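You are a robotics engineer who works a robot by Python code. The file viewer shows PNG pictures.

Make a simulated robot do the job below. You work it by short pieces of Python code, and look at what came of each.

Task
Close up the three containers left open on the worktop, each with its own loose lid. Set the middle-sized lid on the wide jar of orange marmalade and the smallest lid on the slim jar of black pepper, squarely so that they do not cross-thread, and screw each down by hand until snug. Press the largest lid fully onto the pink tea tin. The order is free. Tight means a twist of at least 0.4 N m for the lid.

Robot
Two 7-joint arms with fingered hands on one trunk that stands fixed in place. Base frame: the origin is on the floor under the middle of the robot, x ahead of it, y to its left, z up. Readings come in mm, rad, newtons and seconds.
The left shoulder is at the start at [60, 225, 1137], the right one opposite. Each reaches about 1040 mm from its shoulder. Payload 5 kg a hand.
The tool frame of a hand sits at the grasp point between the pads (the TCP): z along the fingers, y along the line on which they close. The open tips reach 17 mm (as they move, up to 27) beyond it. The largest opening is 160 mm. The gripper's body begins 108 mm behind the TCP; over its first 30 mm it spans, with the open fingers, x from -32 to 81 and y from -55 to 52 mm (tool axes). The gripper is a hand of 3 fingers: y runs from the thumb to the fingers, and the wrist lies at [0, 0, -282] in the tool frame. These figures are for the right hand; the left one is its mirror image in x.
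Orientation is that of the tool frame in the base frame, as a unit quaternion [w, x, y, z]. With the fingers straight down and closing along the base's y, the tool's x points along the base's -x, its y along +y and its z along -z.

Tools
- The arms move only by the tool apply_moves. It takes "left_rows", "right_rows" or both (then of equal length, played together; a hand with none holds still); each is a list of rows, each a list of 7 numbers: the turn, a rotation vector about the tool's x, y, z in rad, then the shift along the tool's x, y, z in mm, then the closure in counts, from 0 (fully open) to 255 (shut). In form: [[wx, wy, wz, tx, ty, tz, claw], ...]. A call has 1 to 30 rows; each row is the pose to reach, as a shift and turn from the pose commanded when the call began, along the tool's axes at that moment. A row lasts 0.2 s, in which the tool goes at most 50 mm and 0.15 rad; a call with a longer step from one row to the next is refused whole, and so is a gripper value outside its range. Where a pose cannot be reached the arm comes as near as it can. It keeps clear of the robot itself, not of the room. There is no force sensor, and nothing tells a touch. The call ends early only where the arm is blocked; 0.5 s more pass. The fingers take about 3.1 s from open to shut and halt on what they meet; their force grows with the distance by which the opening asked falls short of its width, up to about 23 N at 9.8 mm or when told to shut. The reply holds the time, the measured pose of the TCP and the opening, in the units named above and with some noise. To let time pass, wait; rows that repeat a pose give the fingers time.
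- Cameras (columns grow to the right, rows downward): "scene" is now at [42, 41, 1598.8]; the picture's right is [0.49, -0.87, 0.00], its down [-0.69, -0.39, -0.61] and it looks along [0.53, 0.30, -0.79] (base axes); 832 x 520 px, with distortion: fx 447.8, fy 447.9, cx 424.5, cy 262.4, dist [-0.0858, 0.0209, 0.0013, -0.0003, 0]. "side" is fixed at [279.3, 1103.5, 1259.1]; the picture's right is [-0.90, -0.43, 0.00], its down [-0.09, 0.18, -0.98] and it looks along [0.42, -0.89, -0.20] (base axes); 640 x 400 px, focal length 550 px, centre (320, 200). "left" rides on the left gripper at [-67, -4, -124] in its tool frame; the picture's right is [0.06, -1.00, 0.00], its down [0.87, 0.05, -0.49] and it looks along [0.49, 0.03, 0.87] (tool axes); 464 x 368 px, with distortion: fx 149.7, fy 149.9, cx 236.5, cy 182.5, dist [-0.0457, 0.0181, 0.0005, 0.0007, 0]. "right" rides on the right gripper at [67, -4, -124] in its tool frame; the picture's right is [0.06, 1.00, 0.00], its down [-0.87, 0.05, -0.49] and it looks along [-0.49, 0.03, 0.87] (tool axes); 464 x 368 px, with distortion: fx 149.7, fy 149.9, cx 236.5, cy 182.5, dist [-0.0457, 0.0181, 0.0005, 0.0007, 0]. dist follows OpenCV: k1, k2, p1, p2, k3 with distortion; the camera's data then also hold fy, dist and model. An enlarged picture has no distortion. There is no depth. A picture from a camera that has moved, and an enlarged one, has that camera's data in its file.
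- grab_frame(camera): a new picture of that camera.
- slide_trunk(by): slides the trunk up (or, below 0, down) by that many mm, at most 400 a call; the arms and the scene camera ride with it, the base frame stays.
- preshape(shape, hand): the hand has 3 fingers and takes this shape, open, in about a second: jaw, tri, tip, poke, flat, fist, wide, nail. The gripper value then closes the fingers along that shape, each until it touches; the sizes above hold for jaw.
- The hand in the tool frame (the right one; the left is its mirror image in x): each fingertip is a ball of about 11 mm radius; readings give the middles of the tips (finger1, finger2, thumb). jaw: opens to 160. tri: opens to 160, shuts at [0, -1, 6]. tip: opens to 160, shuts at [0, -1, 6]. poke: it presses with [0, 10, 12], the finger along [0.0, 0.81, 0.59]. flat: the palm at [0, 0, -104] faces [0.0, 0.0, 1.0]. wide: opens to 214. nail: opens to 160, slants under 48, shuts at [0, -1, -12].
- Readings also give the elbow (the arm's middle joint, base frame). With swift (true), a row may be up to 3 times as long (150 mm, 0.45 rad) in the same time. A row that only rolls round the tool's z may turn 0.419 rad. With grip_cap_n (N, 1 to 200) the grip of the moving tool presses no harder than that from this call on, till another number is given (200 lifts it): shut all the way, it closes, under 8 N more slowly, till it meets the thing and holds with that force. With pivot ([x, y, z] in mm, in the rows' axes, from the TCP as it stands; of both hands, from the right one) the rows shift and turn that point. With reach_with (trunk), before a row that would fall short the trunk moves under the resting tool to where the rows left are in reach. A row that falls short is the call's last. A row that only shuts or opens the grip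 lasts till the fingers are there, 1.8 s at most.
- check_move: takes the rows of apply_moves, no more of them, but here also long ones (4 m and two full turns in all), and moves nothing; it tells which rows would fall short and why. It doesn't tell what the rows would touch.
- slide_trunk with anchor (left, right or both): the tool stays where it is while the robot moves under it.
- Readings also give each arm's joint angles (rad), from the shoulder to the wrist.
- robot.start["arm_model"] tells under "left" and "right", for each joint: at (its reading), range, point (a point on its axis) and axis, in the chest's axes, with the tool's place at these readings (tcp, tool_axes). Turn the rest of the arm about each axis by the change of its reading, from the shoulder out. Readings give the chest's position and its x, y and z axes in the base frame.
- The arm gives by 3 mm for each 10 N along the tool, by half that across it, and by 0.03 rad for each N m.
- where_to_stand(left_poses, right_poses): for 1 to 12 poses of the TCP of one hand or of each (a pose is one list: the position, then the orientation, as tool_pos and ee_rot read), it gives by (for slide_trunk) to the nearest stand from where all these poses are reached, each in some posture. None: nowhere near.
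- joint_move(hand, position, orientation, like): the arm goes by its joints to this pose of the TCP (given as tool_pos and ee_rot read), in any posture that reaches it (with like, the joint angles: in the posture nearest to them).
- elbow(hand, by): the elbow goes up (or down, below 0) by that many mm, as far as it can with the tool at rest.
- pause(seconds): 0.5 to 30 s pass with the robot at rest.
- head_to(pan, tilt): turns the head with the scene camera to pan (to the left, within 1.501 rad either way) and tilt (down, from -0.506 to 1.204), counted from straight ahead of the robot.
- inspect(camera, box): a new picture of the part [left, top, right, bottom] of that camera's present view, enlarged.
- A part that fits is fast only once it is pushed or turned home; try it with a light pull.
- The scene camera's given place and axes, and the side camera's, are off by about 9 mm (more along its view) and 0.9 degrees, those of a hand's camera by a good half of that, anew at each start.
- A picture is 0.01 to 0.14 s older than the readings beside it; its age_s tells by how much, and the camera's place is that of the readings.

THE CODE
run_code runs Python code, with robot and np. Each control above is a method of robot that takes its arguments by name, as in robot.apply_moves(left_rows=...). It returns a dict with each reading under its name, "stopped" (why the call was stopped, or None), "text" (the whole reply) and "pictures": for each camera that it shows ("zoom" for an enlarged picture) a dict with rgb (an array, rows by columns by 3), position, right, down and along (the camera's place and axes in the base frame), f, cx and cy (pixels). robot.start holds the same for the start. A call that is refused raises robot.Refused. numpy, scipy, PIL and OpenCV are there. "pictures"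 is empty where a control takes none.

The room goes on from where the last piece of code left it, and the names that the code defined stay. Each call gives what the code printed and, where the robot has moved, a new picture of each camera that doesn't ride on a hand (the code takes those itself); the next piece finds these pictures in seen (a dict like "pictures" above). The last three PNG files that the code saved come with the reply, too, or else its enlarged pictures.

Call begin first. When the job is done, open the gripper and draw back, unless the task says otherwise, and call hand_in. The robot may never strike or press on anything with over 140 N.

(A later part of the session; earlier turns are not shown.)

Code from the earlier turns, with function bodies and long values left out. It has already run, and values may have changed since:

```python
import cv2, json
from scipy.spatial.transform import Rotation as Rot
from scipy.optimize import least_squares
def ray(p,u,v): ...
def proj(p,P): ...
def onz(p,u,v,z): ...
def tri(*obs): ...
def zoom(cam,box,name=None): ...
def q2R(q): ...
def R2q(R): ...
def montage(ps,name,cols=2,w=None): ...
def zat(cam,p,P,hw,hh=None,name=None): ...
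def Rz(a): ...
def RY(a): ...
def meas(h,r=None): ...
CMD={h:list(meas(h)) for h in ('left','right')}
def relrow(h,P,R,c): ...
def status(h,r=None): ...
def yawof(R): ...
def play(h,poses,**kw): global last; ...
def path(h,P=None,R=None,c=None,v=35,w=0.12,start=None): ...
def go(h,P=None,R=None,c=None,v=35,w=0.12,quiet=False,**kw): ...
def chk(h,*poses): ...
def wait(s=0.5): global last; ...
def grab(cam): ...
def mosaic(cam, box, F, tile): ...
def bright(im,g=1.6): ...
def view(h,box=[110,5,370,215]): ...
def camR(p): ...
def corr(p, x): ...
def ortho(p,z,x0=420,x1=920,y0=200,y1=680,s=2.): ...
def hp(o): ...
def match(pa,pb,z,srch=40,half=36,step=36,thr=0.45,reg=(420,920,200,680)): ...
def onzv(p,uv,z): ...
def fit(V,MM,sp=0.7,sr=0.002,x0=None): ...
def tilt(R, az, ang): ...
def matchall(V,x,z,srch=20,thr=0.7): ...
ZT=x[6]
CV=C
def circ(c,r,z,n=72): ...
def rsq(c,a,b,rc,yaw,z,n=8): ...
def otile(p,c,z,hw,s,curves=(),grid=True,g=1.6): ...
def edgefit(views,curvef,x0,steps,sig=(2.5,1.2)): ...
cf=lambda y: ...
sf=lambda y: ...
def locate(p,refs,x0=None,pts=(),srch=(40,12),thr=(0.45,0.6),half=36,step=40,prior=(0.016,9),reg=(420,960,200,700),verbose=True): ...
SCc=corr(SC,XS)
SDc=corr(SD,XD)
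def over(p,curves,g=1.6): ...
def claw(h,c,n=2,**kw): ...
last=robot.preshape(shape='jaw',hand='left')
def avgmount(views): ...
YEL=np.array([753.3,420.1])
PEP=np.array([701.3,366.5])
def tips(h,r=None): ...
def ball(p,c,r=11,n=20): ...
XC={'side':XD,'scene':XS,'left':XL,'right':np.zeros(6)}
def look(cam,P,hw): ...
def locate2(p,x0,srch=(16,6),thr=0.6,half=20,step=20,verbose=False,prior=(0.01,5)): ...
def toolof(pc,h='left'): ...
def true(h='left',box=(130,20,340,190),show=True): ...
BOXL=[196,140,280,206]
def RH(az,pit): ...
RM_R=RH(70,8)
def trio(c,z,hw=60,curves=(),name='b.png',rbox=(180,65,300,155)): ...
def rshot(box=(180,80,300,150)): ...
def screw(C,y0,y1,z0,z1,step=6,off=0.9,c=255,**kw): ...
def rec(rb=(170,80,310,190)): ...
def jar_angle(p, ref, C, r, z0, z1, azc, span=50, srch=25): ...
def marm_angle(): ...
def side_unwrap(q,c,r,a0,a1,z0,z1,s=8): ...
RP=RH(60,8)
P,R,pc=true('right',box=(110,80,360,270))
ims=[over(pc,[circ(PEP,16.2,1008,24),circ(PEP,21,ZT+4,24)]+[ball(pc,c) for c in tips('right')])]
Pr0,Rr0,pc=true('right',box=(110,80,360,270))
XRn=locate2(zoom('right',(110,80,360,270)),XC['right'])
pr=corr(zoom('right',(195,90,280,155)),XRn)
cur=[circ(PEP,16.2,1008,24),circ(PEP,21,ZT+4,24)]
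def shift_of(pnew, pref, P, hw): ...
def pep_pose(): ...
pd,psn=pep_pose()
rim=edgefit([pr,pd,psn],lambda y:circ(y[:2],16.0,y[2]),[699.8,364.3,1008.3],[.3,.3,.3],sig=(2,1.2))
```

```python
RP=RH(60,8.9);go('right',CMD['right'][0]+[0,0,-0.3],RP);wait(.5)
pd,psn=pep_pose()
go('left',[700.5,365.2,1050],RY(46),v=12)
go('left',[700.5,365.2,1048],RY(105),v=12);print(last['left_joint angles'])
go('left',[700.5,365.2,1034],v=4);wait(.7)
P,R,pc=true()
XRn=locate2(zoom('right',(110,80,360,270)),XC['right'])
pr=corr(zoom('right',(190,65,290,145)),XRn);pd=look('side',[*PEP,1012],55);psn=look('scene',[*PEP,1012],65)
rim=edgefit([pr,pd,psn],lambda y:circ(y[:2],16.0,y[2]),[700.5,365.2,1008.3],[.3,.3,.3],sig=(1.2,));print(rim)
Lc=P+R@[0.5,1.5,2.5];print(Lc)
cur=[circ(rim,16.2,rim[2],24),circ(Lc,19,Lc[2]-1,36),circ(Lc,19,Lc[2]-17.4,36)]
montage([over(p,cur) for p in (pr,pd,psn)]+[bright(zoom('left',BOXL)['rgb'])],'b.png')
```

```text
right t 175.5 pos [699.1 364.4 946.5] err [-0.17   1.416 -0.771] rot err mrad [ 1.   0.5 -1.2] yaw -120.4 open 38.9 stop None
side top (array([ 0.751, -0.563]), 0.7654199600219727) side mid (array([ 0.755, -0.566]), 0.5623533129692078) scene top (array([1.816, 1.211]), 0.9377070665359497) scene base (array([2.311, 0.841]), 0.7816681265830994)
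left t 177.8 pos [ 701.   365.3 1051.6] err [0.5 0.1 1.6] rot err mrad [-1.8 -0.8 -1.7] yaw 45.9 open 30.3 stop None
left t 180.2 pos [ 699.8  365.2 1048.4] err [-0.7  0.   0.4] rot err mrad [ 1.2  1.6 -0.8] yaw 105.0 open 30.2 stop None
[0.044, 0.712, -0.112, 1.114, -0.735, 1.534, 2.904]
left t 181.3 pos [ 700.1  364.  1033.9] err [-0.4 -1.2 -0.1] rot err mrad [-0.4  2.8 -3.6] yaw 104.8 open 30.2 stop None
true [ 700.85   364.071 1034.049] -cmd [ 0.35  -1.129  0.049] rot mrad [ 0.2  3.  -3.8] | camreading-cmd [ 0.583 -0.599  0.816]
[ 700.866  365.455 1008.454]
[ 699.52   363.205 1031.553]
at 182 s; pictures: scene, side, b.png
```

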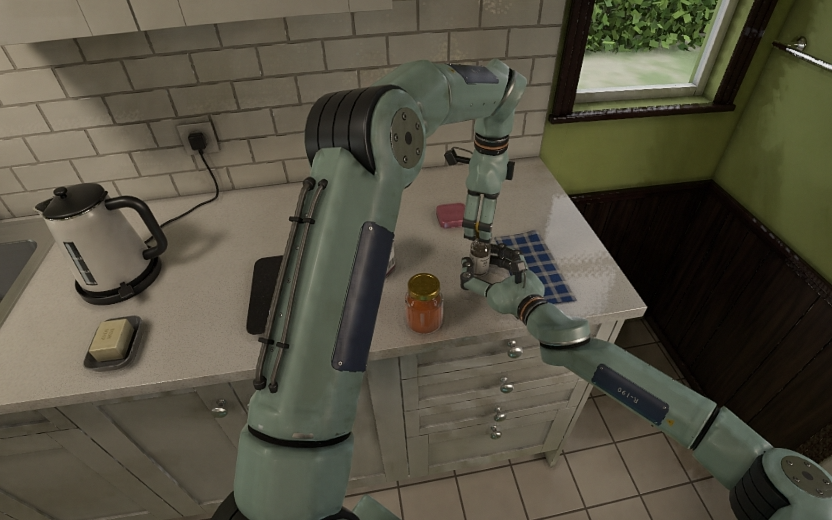

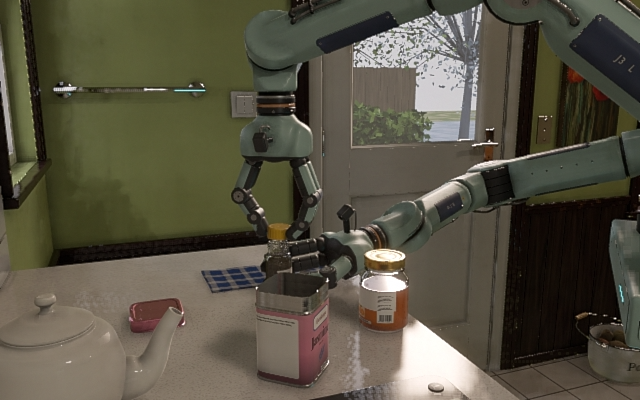

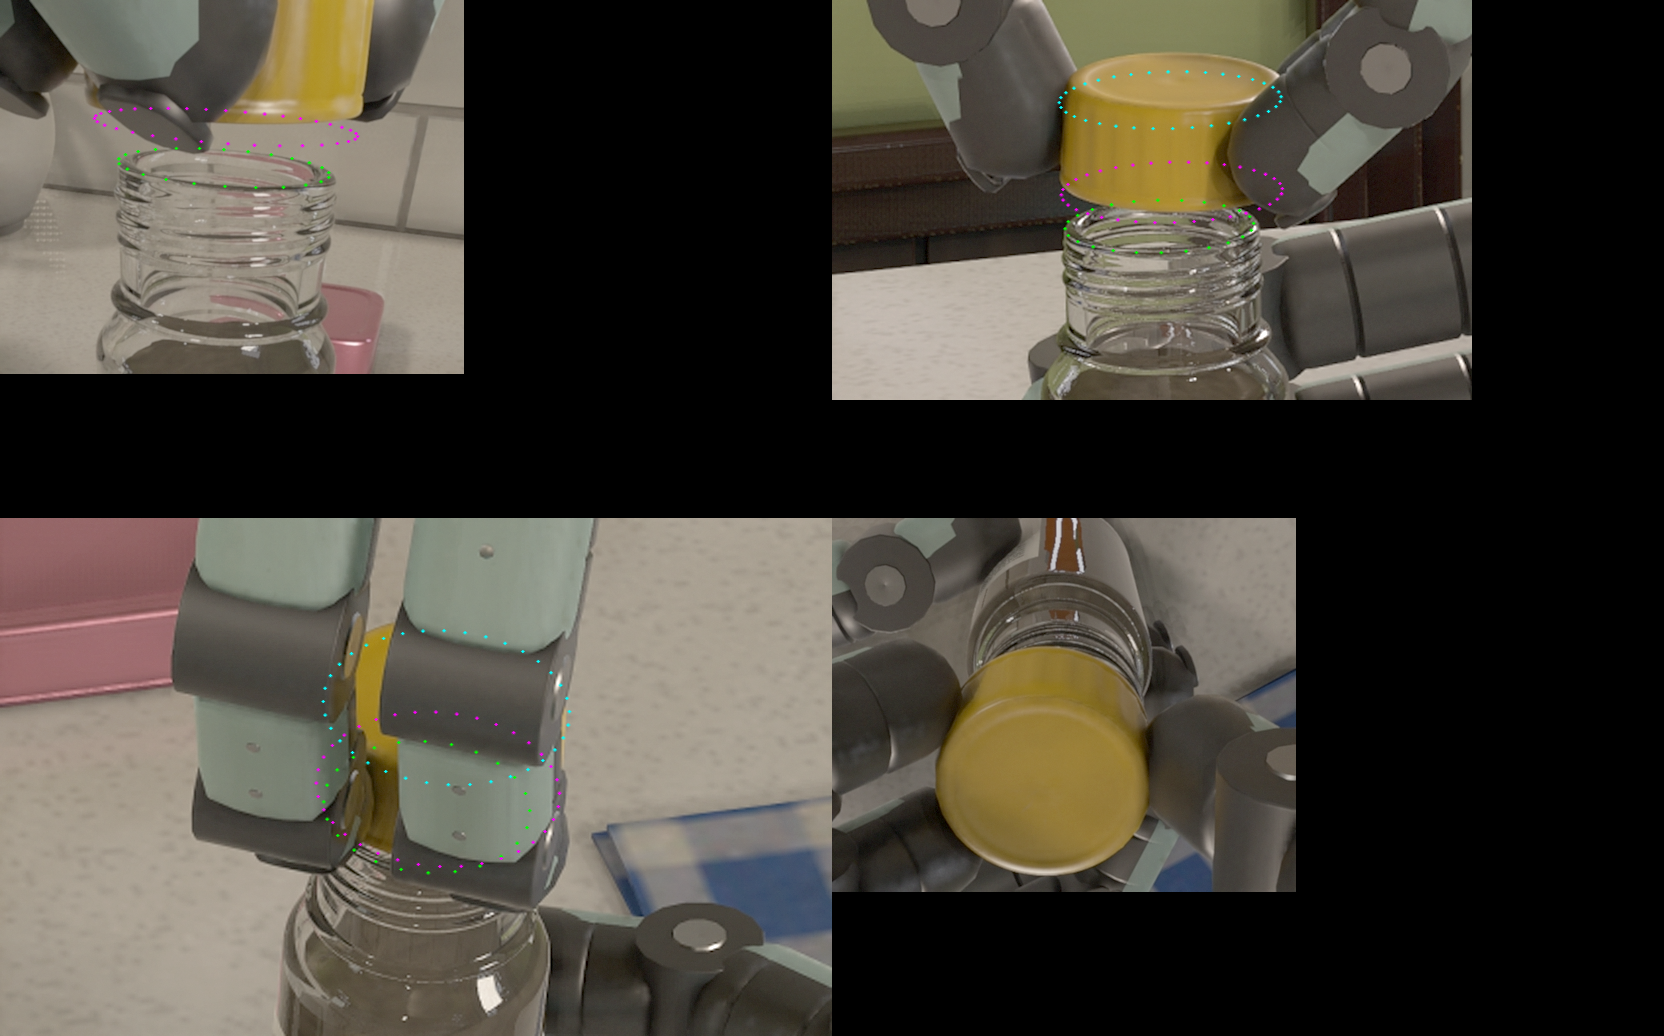

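```python
CL=np.array([701.3,367.0])
go('left',[*CL,1028],v=2);wait(.7)
P,R,pc=true()
def duo():
    return corr(zoom('right',(190,75,290,155)),XRn),look('side',[*PEP,1005],55)
pr,pd=duo()
Lc=P+R@[0.5,1.5,0.1];print(Lc)
cur=[circ(rim,16.2,rim[2],24),circ(Lc,19,Lc[2]-1,36),circ(Lc,19,Lc[2]-17.4,36)]
montage([cv2.resize(over(p,c_),None,fx=1.4,fy=1.4,interpolation=cv2.INTER_CUBIC) for c_ in (cur,[]) for p in (pr,pd)],'b.png')
```

```text
left t 183.1 pos [ 701.   366.3 1026.1] err [-0.3 -0.7 -1.9] rot err mrad [ 0.   0.  -3.6] yaw 104.8 open 30.2 stop None
true [ 701.336  365.925 1027.742] -cmd [ 0.036 -1.075 -0.258] rot mrad [ 0.1  2.7 -3.8] | camreading-cmd [-0.205  0.118  0.051]
[ 700.013  365.058 1027.646]
at 184 s; pictures: scene, side, b.png
```

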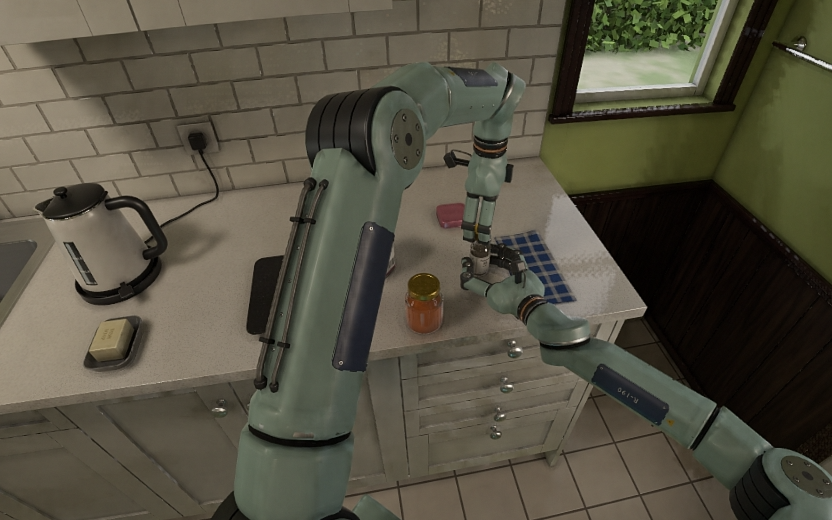

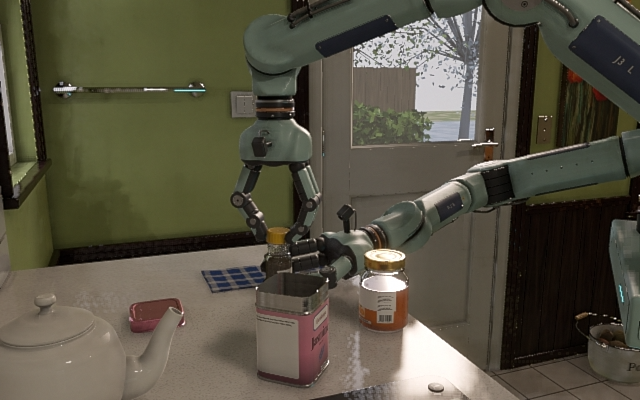

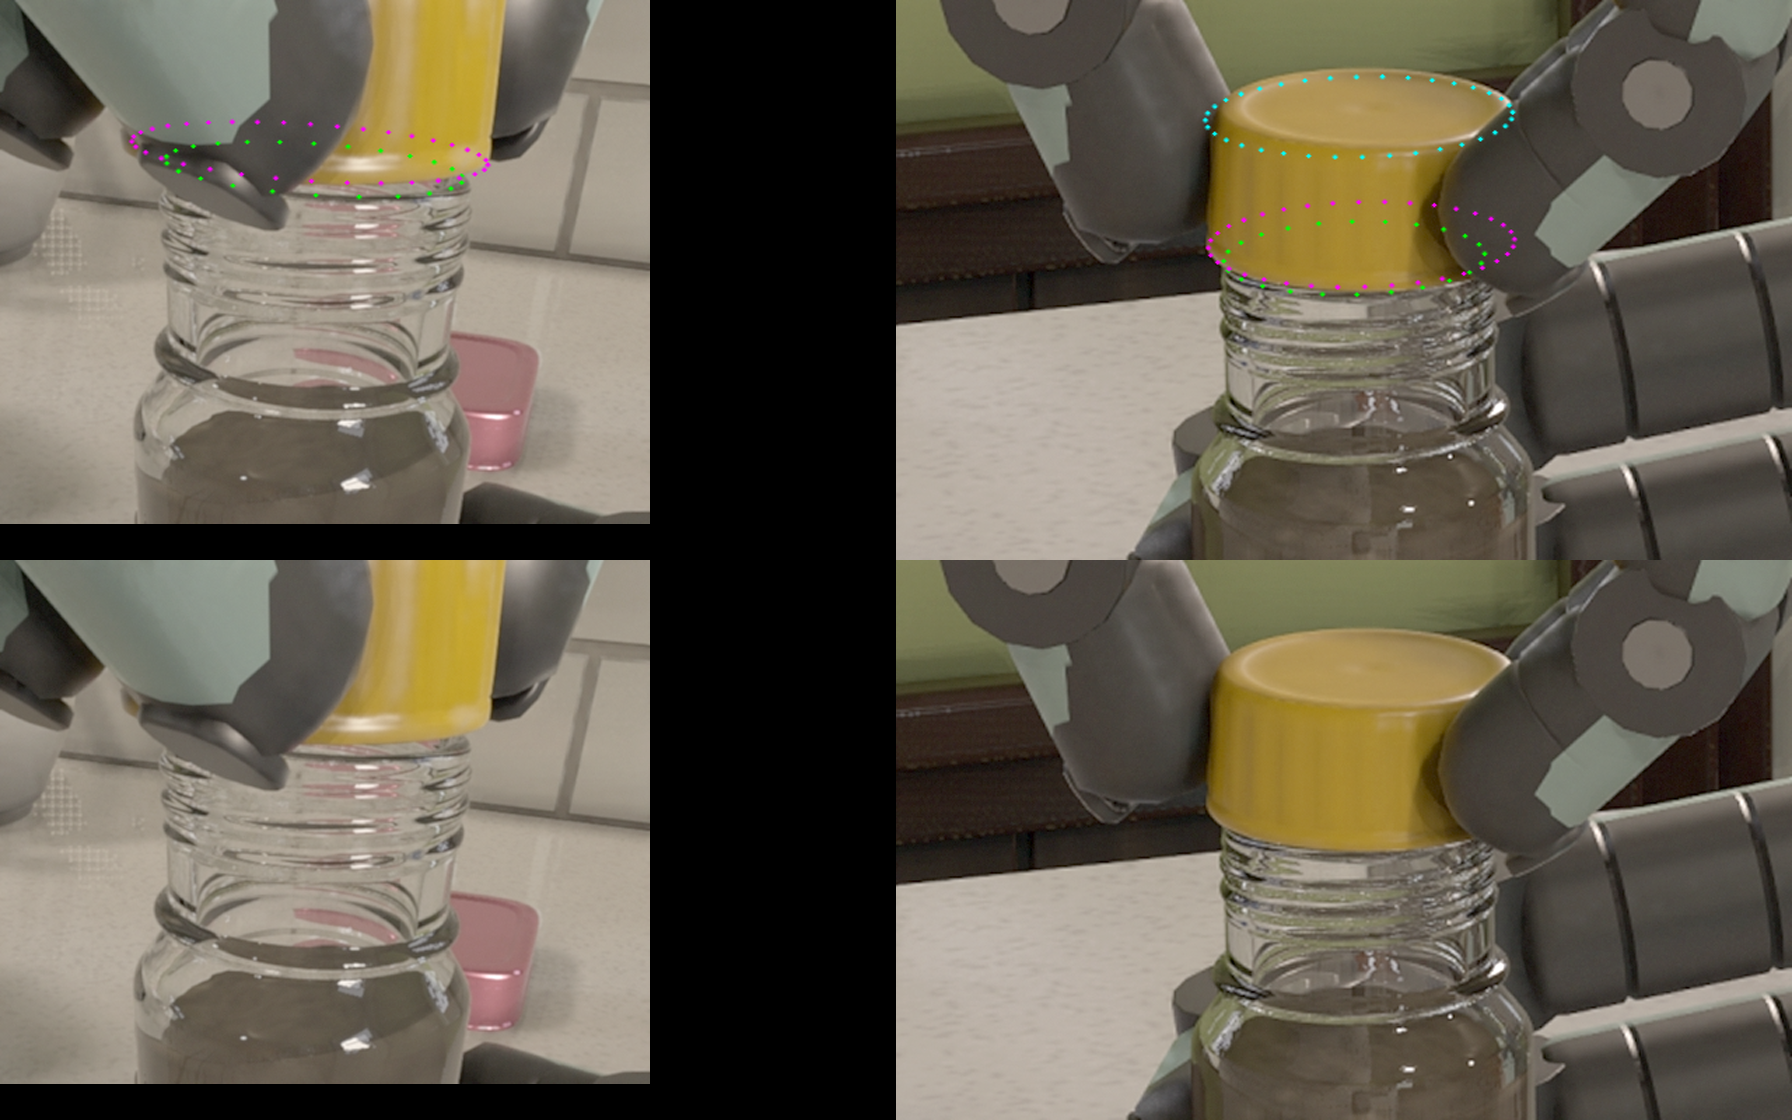

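```python
from scipy.ndimage import map_coordinates
def yellow_edges(p):
    hsv=cv2.cvtColor(cv2.GaussianBlur(p['rgb'],(0,0),1.0),cv2.COLOR_RGB2HSV).astype(int)
    m=((hsv[...,0]>=14)&(hsv[...,0]<=28)&(hsv[...,1]>105)&(hsv[...,2]>60)).astype(np.uint8)
    m=cv2.morphologyEx(m,cv2.MORPH_CLOSE,np.ones((7,7),np.uint8))
    cs,_=cv2.findContours(m,cv2.RETR_EXTERNAL,cv2.CHAIN_APPROX_NONE);c=max(cs,key=len)[:,0].astype(float)
    H,W=m.shape;return c[(c[:,0]>2)&(c[:,1]>2)&(c[:,0]<W-3)&(c[:,1]<H-3)]
def lidpts(y,prof):
    Rl=Rot.from_rotvec([y[3],y[4],0]).as_matrix()
    return np.vstack([circ([0,0],r_,z_,60) for r_,z_ in prof])@Rl.T+y[:3]
def fitlid(ps,y0,prof):
    E=[yellow_edges(p)[::3] for p in ps]
    def res(y):
        out=[]
        for p,e in zip(ps,E):
            uv=proj(p,lidpts(y,prof));hull=cv2.convexHull(uv.astype(np.float32))[:,0].astype(float)
            a=hull;b=np.roll(hull,-1,0);nn=np.c_[(b-a)[:,1],-(b-a)[:,0]];nn/=np.linalg.norm(nn,axis=1)[:,None]+1e-9
            if ((hull.mean(0)-a)*nn).sum(1).mean()>0: nn=-nn
            d=(e@nn.T-(a*nn).sum(1)).max(1)*((y[:3]-p['position'])@p['along'])/p['f'];out.append(d)
        return np.concatenate(out)
    y=np.array(y0,float)
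    for sc in (0.5,0.2):
        y=least_squares(res,y,loss='cauchy',f_scale=sc,x_scale=[1,1,1,.03,.03],diff_step=None,jac='3-point').x if False else least_squares(lambda q:res(y+q*[1,1,1,.03,.03]),np.full(5,1e-3),loss='cauchy',f_scale=sc,diff_step=30).x*[1,1,1,.03,.03]+y
    return y,E
# profile from the lid as it lay on the worktop
PROF=[(19.0,0),(19.0,1.5),(18.7,16.0),(17.6,17.4)]
def crop(p,P,hw):
    u,v=proj(p,P)[0];k=p['f']/((np.array(P)-p['position'])@p['along']);w=int(hw*k);u0,v0=max(0,int(u)-w),max(0,int(v)-w)
    q=dict(p);q['rgb']=p['rgb'][v0:v0+2*w,u0:u0+2*w];q['cx']=p['cx']-u0;q['cy']=p['cy']-v0;return q
def fit2(ps,y0):
    from scipy.optimize import minimize
    E=[yellow_edges(p)[::3] for p in ps];S=np.array([1,1,1,.03,.03])
    def dist(y):
        out=[]
        for p,e in zip(ps,E):
            uv=proj(p,lidpts(y,PROF));hull=uv[cv2.convexHull(uv.astype(np.float32),returnPoints=False)[:,0]]
            a=hull;b=np.roll(hull,-1,0);nn=np.c_[(b-a)[:,1],-(b-a)[:,0]];nn/=np.linalg.norm(nn,axis=1)[:,None]+1e-9
            if ((hull.mean(0)-a)*nn).sum(1).mean()>0: nn=-nn
            out.append((e@nn.T-(a*nn).sum(1)).max(1)*((y[:3]-p['position'])@p['along'])/p['f'])
        return np.concatenate(out)
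    y=np.array(y0,float)
    for sc in (0.5,0.2):
        y=y+S*minimize(lambda q:np.log1p((dist(y+q*S)/sc)**2).sum(),np.zeros(5),method='Nelder-Mead',options=dict(initial_simplex=np.r_[np.zeros((1,5)),np.eye(5)*.5],xatol=.005,fatol=.01)).x
    return y
y,=[fit2([crop(c_,[*YEL,917],35) for c_ in (SDc,CV[0],CV[4],CV[6],CV[3])],[*YEL,ZT,0,0])];print('on table',y[:3],np.degrees(y[3:]))
pl=corr(zoom('left',BOXL),locate2(zoom('left',(130,20,340,190)),XC['left']));pr2=corr(zoom('right',(190,50,290,130)),XRn)
y=fit2([pr2,pd,pl],[700,365,1010.2,0,0]);print('in hand',y[:3],np.degrees(y[3:]))
montage([cv2.resize(over(p,[lidpts(y,PROF[:1]),lidpts(y,PROF[2:3])]),None,fx=1.4,fy=1.4,interpolation=cv2.INTER_CUBIC) for p in (pr2,pd,pl)],'b.png')
```

```text
on table [752.12  419.937 910.49 ] [-0.854  5.903]
in hand [ 700.433  365.346 1010.301] [-0.348 -3.729]
at 184 s; pictures: b.png
```

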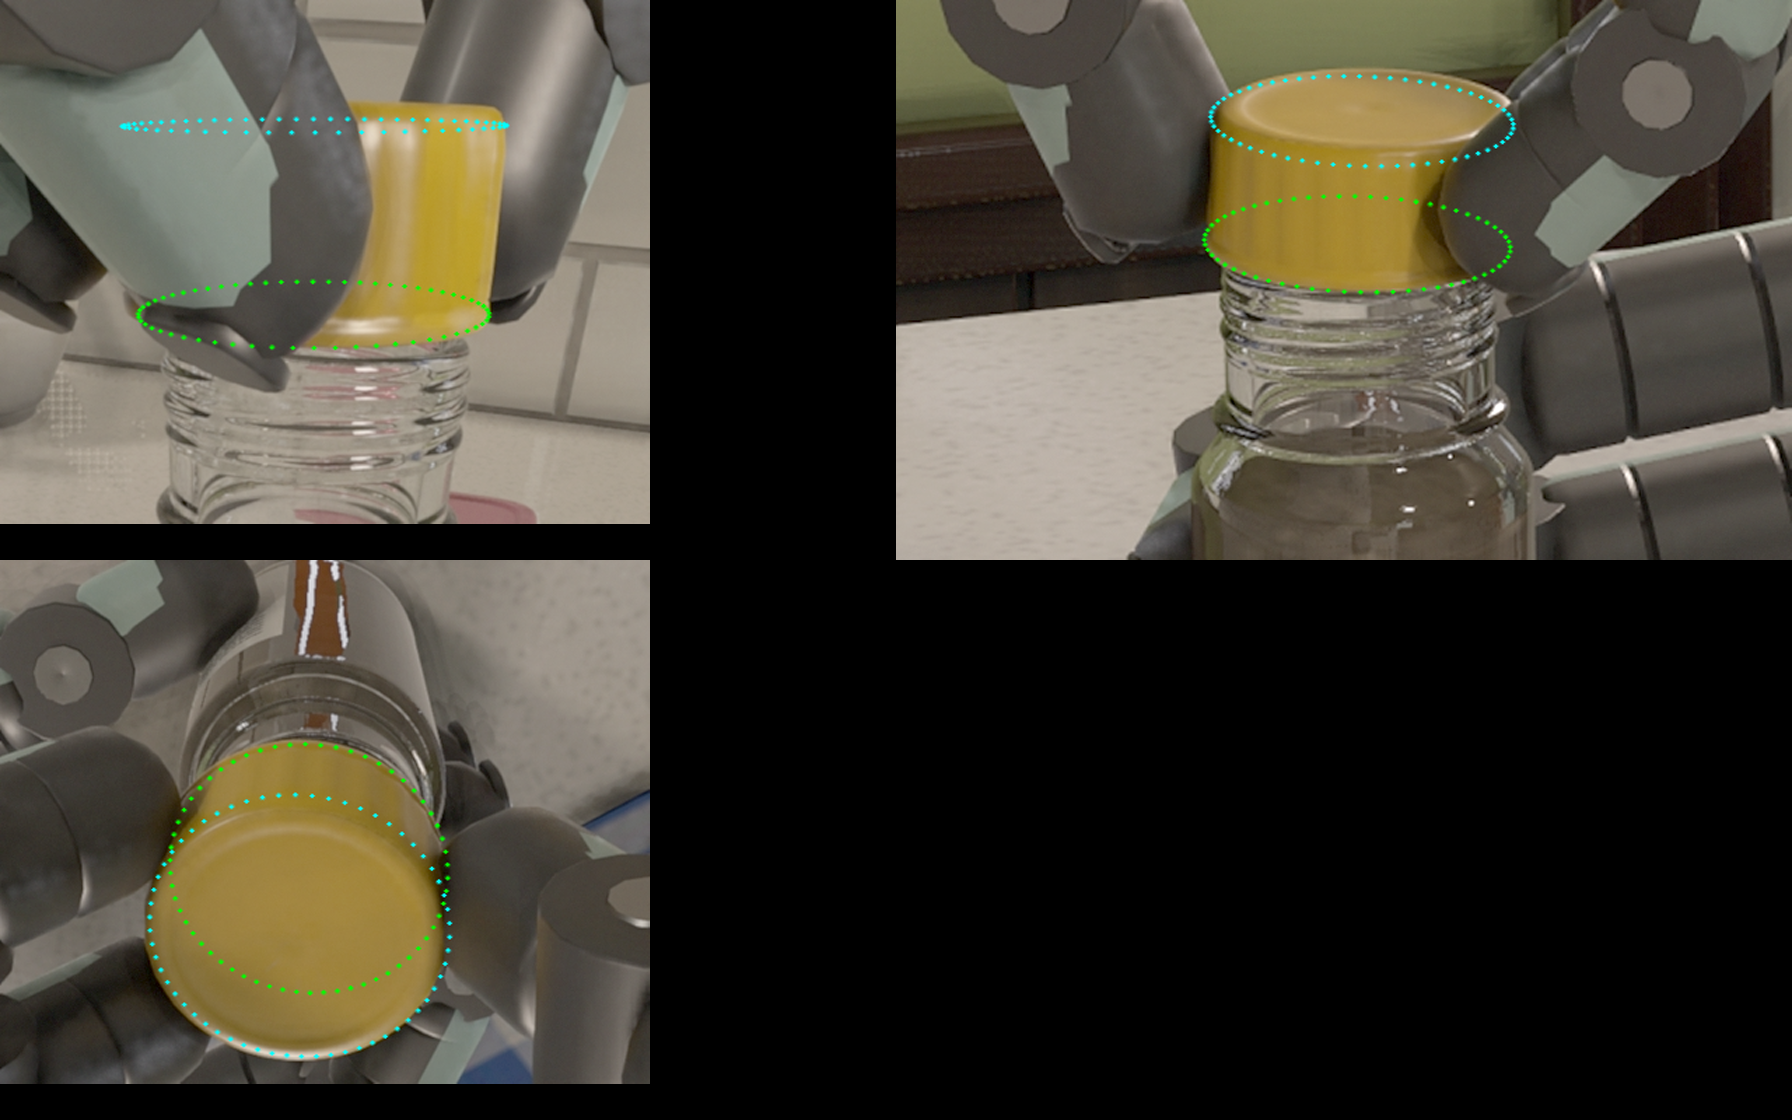

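```python
def turn_about(h,pivot,Rw,shift=(0,0,0),**kw):
    P_,R_=CMD[h];go(h,np.array(pivot)+Rw@(P_-pivot)+shift,Rw@R_,**kw)
turn_about('left',np.array([700.4,366.4,1010.3]),Rot.from_rotvec(np.radians([0.2,3.3,0])).as_matrix(),shift=(0.5,-0.4,0.3));wait(.7)
P,R,pc=true()
pr2=corr(zoom('right',(190,50,290,130)),XRn);pd=look('side',[*PEP,1005],55)
pl=corr(zoom('left',BOXL),locate2(zoom('left',(130,20,340,190)),XC['left']))
y=fit2([pr2,pd,pl],[700.5,365,1010.4,0,0]);print('in hand',y[:3],np.degrees(y[3:]))
y0=np.r_[y[:3],0,0]
montage([cv2.resize(over(p,c_),None,fx=1.4,fy=1.4,interpolation=cv2.INTER_CUBIC) for c_ in ([lidpts(y0,PROF[:1]),lidpts(y0,PROF[3:4])],[]) for p in (pr2,pd)],'b.png')
```

```text
left t 184.5 pos [ 702.3  366.3 1027. ] err [-0.517 -0.238 -1.221] rot err mrad [-1.3  1.2 -2. ] yaw 104.9 open 30.2 stop None
true [ 703.348  366.26  1028.061] -cmd [ 0.53  -0.278 -0.16 ] rot mrad [ 0.9  2.3 -3.7] | camreading-cmd [ 0.039 -0.768 -0.655]
in hand [ 701.065  365.45  1010.828] [-1.155  0.974]
at 185 s; pictures: scene, side, b.png
```

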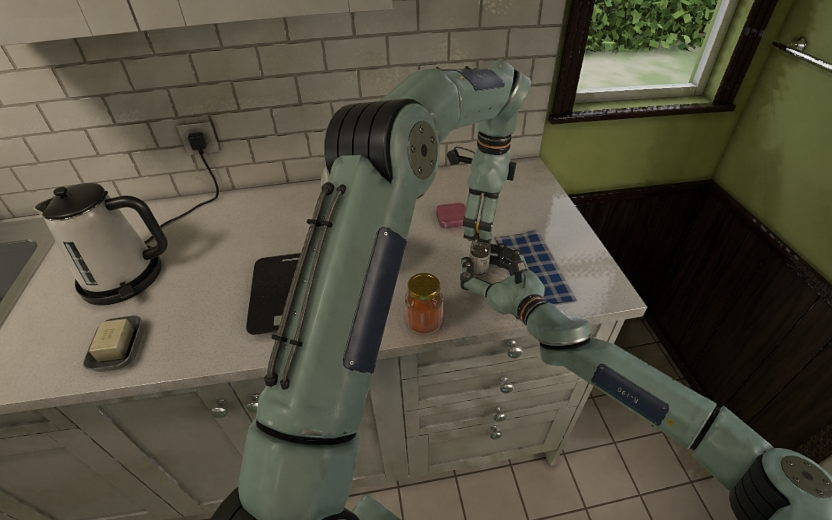

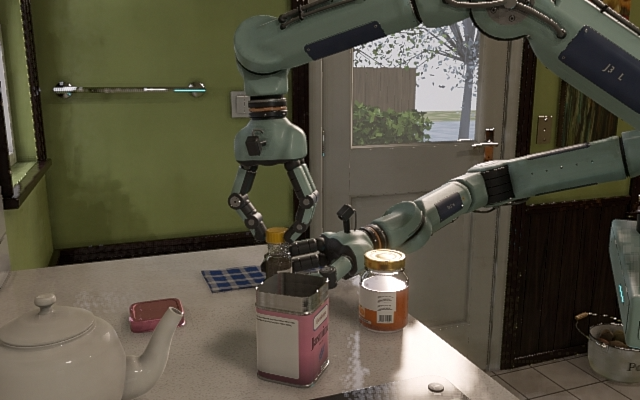

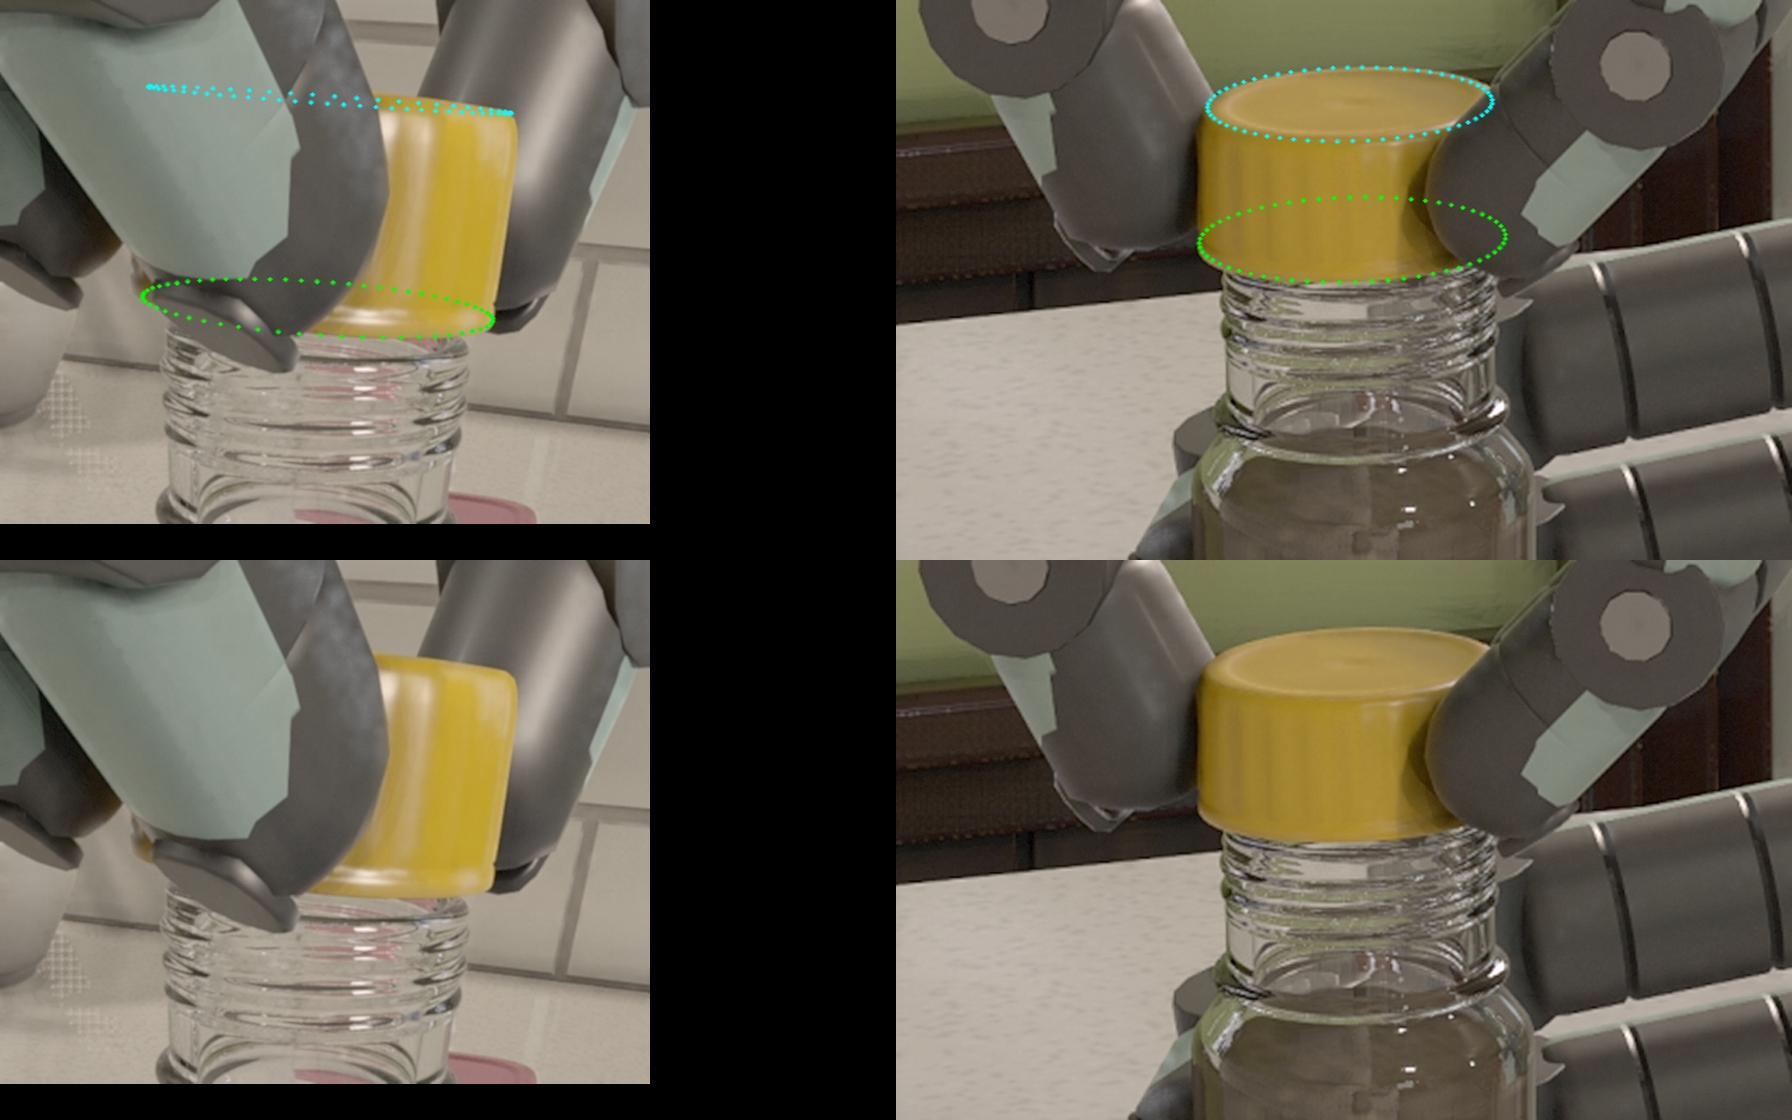

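```python
turn_about('left',np.array([701.,366.,1010.8]),Rot.from_rotvec(np.radians([0.4,-0.6,0])).as_matrix(),shift=(-0.4,-0.8,-1.5));wait(.5)
strip=[]
def rec2():
    P,R,pc=true();strip.append(bright(zoom('right',(190,75,290,155))['rgb']));strip.append(bright(look('side',[*PEP,1000],55)['rgb'][:374,88:552]));return P
rec2()
for dz in (3,3,2.5):
    go('left',CMD['left'][0]-[0,0,dz],v=1.5);wait(.5);P=rec2()
    if P[2]-CMD['left'][0][2]>1.3: break
montage(strip[::2]+strip[1::2],'b.png',cols=len(strip)//2)
```

```text
left t 185.8 pos [ 701.3  365.5 1025.7] err [-0.935 -0.117 -1.042] rot err mrad [-0.9 -1.6 -3.8] yaw 104.8 open 30.2 stop None
true [ 702.407  364.674 1026.05 ] -cmd [ 0.172 -0.942 -0.692] rot mrad [ 2.1  1.1 -3.4] | camreading-cmd [-0.155  0.236 -1.49 ]
left t 186.9 pos [ 702.3  364.9 1023.8] err [ 0.065 -0.717  0.058] rot err mrad [ 0.4 -0.  -3.8] yaw 104.8 open 30.2 stop None
true [ 702.93   364.952 1022.889] -cmd [ 0.695 -0.665 -0.853] rot mrad [ 1.9  1.2 -3.4] | camreading-cmd [ 0.036  1.165 -0.565]
left t 188.0 pos [ 700.9  365.4 1021.2] err [-1.335 -0.217  0.458] rot err mrad [ 1.6  1.6 -3.9] yaw 104.8 open 30.2 stop None
true [ 702.327  364.464 1020.44 ] -cmd [ 0.093 -1.153 -0.302] rot mrad [ 2.3  1.1 -3.3] | camreading-cmd [-0.27 -0.92  0.33]
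left t 189.2 pos [ 699.8  364.1 1017. ] err [-2.435 -1.517 -1.242] rot err mrad [ 2.  -1.2 -2.3] yaw 104.9 open 30.2 stop None
true [ 701.795  364.074 1017.194] -cmd [-0.439 -1.543 -1.048] rot mrad [ 2.4  0.7 -3.4] | camreading-cmd [-1.199 -0.444 -0.96 ]
at 190 s; pictures: scene, side, b.png
```

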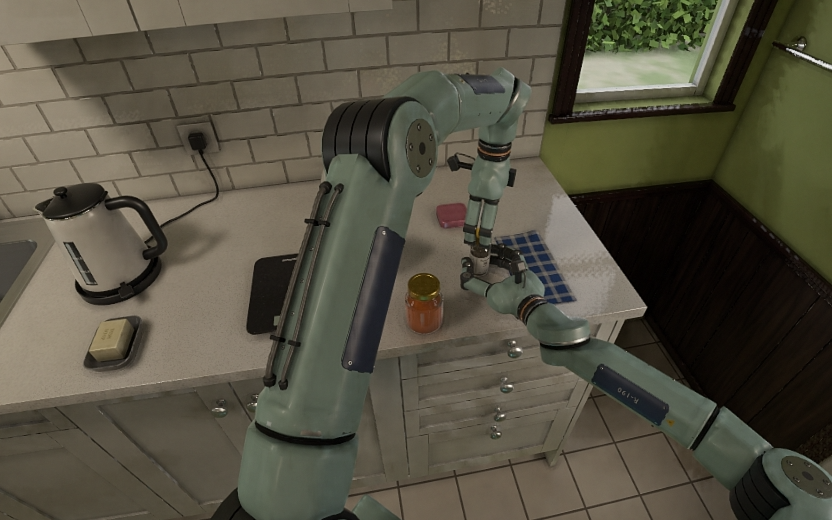

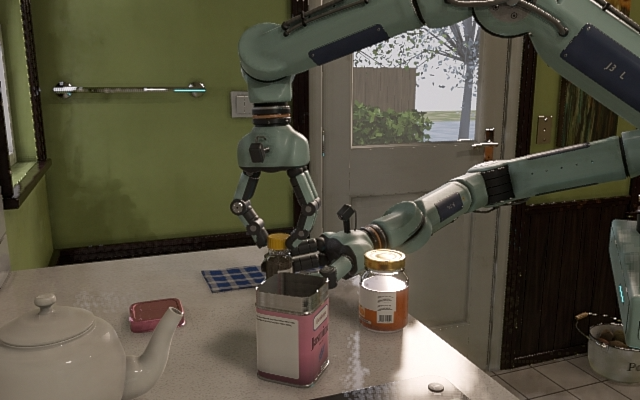

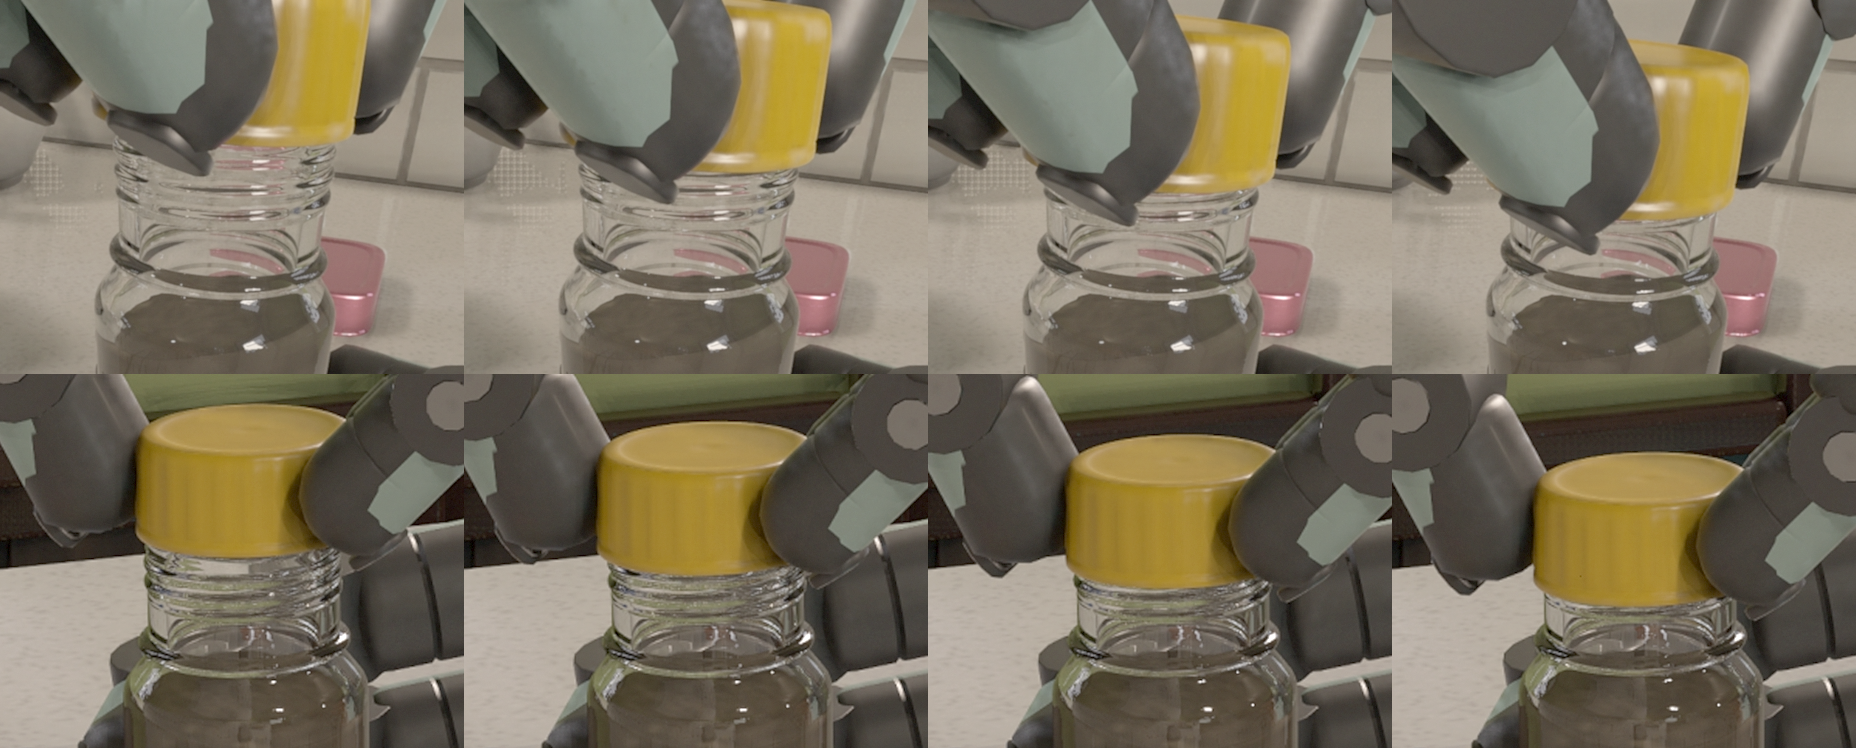

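```python
strip=[]
for k,dz in enumerate((1.5,1.5,1.5,1.2)):
    go('left',CMD['left'][0]-[0,0,dz]+([0.3,0.4,0] if k==0 else [0,0,0]),v=1.5);wait(.5);P=rec2()
    if P[2]-CMD['left'][0][2]>0.8: break
status('right')
montage(strip[::2]+strip[1::2],'b.png',cols=len(strip)//2)
```

```text
left t 190.4 pos [ 701.1  364.7 1015.4] err [-1.435 -1.317 -1.342] rot err mrad [ 0.4 -0.  -3.8] yaw 104.8 open 31.6 stop None
true [ 702.11   364.271 1015.838] -cmd [-0.425 -1.746 -0.904] rot mrad [ 1.8  0.8 -3.4] | camreading-cmd [ 0.419  0.05  -0.641]
left t 191.5 pos [ 702.3  365.  1013.8] err [-0.235 -1.017 -1.442] rot err mrad [ 0.4 -0.  -3.8] yaw 104.8 open 31.6 stop None
true [ 702.34   364.334 1014.413] -cmd [-0.195 -1.683 -0.829] rot mrad [ 1.8  0.8 -3.4] | camreading-cmd [ 1.191 -2.522 -1.008]
left t 192.6 pos [ 701.6  364.7 1014.8] err [-0.935 -1.317  1.058] rot err mrad [-0.9 -1.6 -3.8] yaw 104.8 open 31.6 stop None
true [ 702.431  364.941 1014.23 ] -cmd [-0.104 -1.076  0.488] rot mrad [ 1.8  0.9 -3.5] | camreading-cmd [ 0.008 -1.167  0.949]
left t 193.5 pos [ 702.1  364.6 1014.4] err [-0.435 -1.417  1.858] rot err mrad [ 1.9 -1.2 -3.9] yaw 104.8 open 31.6 stop None
true [ 702.59   364.95  1013.936] -cmd [ 0.055 -1.067  1.394] rot mrad [ 1.6  1.1 -3.5] | camreading-cmd [ 0.202 -1.168  1.849]
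right t 194.0 pos [698.7 364.4 946.5] err [-0.57   1.416 -0.771] rot err mrad [1.2 0.6 1.2] yaw -120.3 open 38.2 stop None
at 194 s; pictures: scene, side, b.png
```

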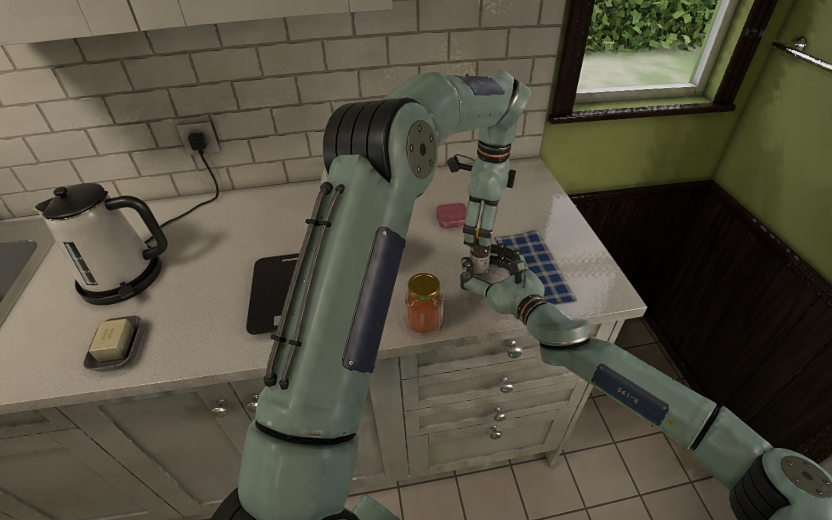

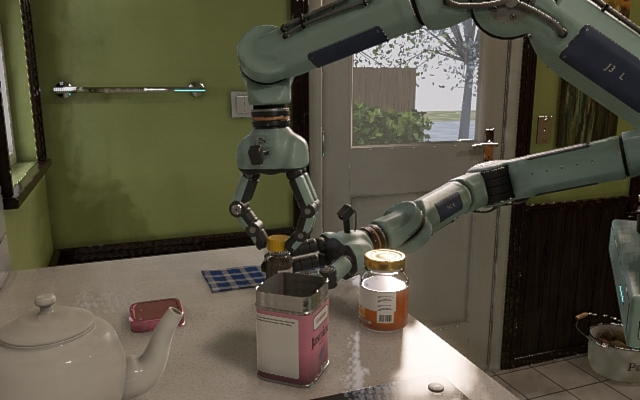

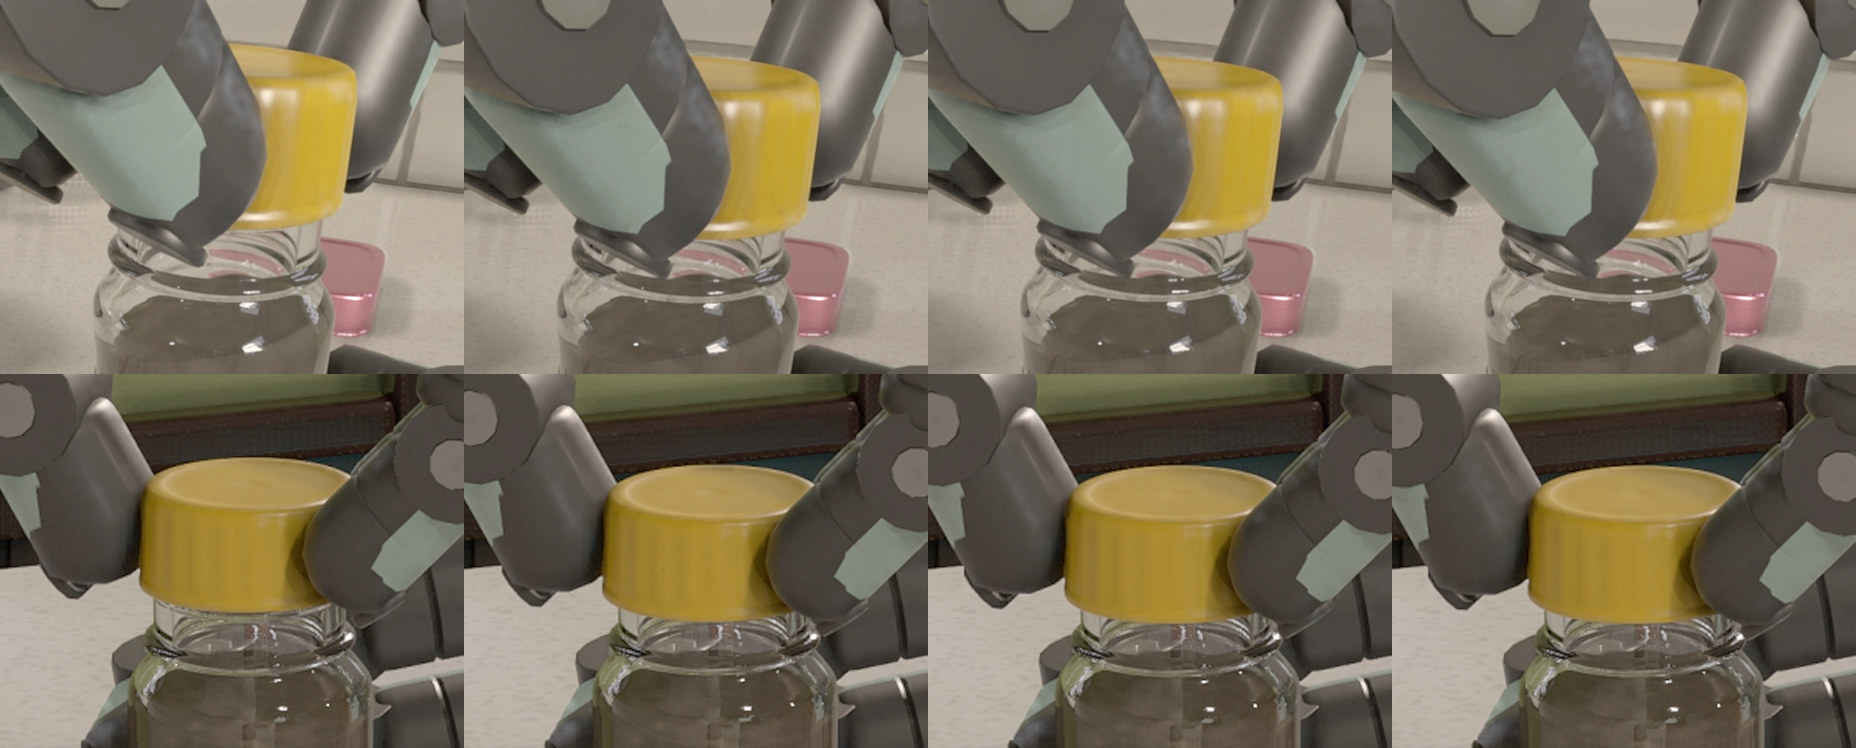

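```python
def twist(C,ang,dz,step=5,c=255,**kw):
    P_,R_=CMD['left'];N=max(1,int(np.ceil(abs(ang)/step)));piv=np.r_[C,0]
    play('left',[(piv+Rz(ang*k/N)@(P_-piv)+[0,0,dz*k/N],Rz(ang*k/N)@R_,c) for k in range(1,N+1)],**kw)
def pep_angle():
    p=corr(zoom('right',(185,140,285,220)),XRn)
    return jar_angle(p,PEPREF2,rim[:2],21.3,925,955,245,span=60,srch=30)
PEPREF2=corr(zoom('right',(185,140,285,220)),XRn)
def lags():
    return [round(1000*Rot.from_matrix(meas(h)[1]@CMD[h][1].T).as_rotvec()[2],1) for h in ('left','right')]
CP=np.array([700.6,366.3]);total=0;strip=[]
claw('left',255,n=2,grip_cap_n=12)
for k in range(4):
    twist(CP,-30,-0.25);total+=30;wait(.5);P=rec2();print(total,lags(),pep_angle(),last['left_opening'],last['left_fingertips'])
    if lags()[0]>6: break
montage(strip[::2]+strip[1::2],'b.png',cols=len(strip)//2)
```

```text
true [ 702.445  363.655 1013.32 ] -cmd [ 0.311 -1.432  1.028] rot mrad [ 0.7 -1.8  1.7] | camreading-cmd [ 0.62  -0.061  0.503]
30 [np.float64(0.6), np.float64(-1.9)] (np.float64(-1.0), 0.99) 29.8 [[-15.0, 25.2, 6.2], [14.6, 25.2, 6.6], [0.0, -25.1, 3.8]]
true [ 701.633  362.733 1013.079] -cmd [ 0.311 -1.75   1.037] rot mrad [0.6 0.6 1.1] | camreading-cmd [-0.469 -0.518  2.185]
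60 [np.float64(2.9), np.float64(-1.9)] (np.float64(-1.25), 0.97) 29.8 [[-15.0, 25.2, 6.2], [14.6, 25.2, 6.6], [0.0, -25.1, 3.8]]
true [ 700.286  362.132 1012.565] -cmd [-0.03  -2.233  0.772] rot mrad [ 2.5 -1.2 -1.4] | camreading-cmd [ 0.073 -1.835  0.775]
90 [np.float64(-1.1), np.float64(-3.1)] (np.float64(-1.0), 0.97) 29.8 [[-15.0, 25.2, 6.2], [14.6, 25.2, 6.6], [0.0, -25.1, 3.8]]
true [ 698.609  362.769 1012.288] -cmd [-0.778 -1.997  0.746] rot mrad [ 1.4 -0.5  2.2] | camreading-cmd [-1.522 -1.988  1.474]
120 [np.float64(2.8), np.float64(0.1)] (np.float64(-1.5), 0.9) 29.8 [[-15.0, 25.2, 6.2], [14.6, 25.2, 6.6], [0.0, -25.1, 3.8]]
at 203 s; pictures: scene, side, b.png
```

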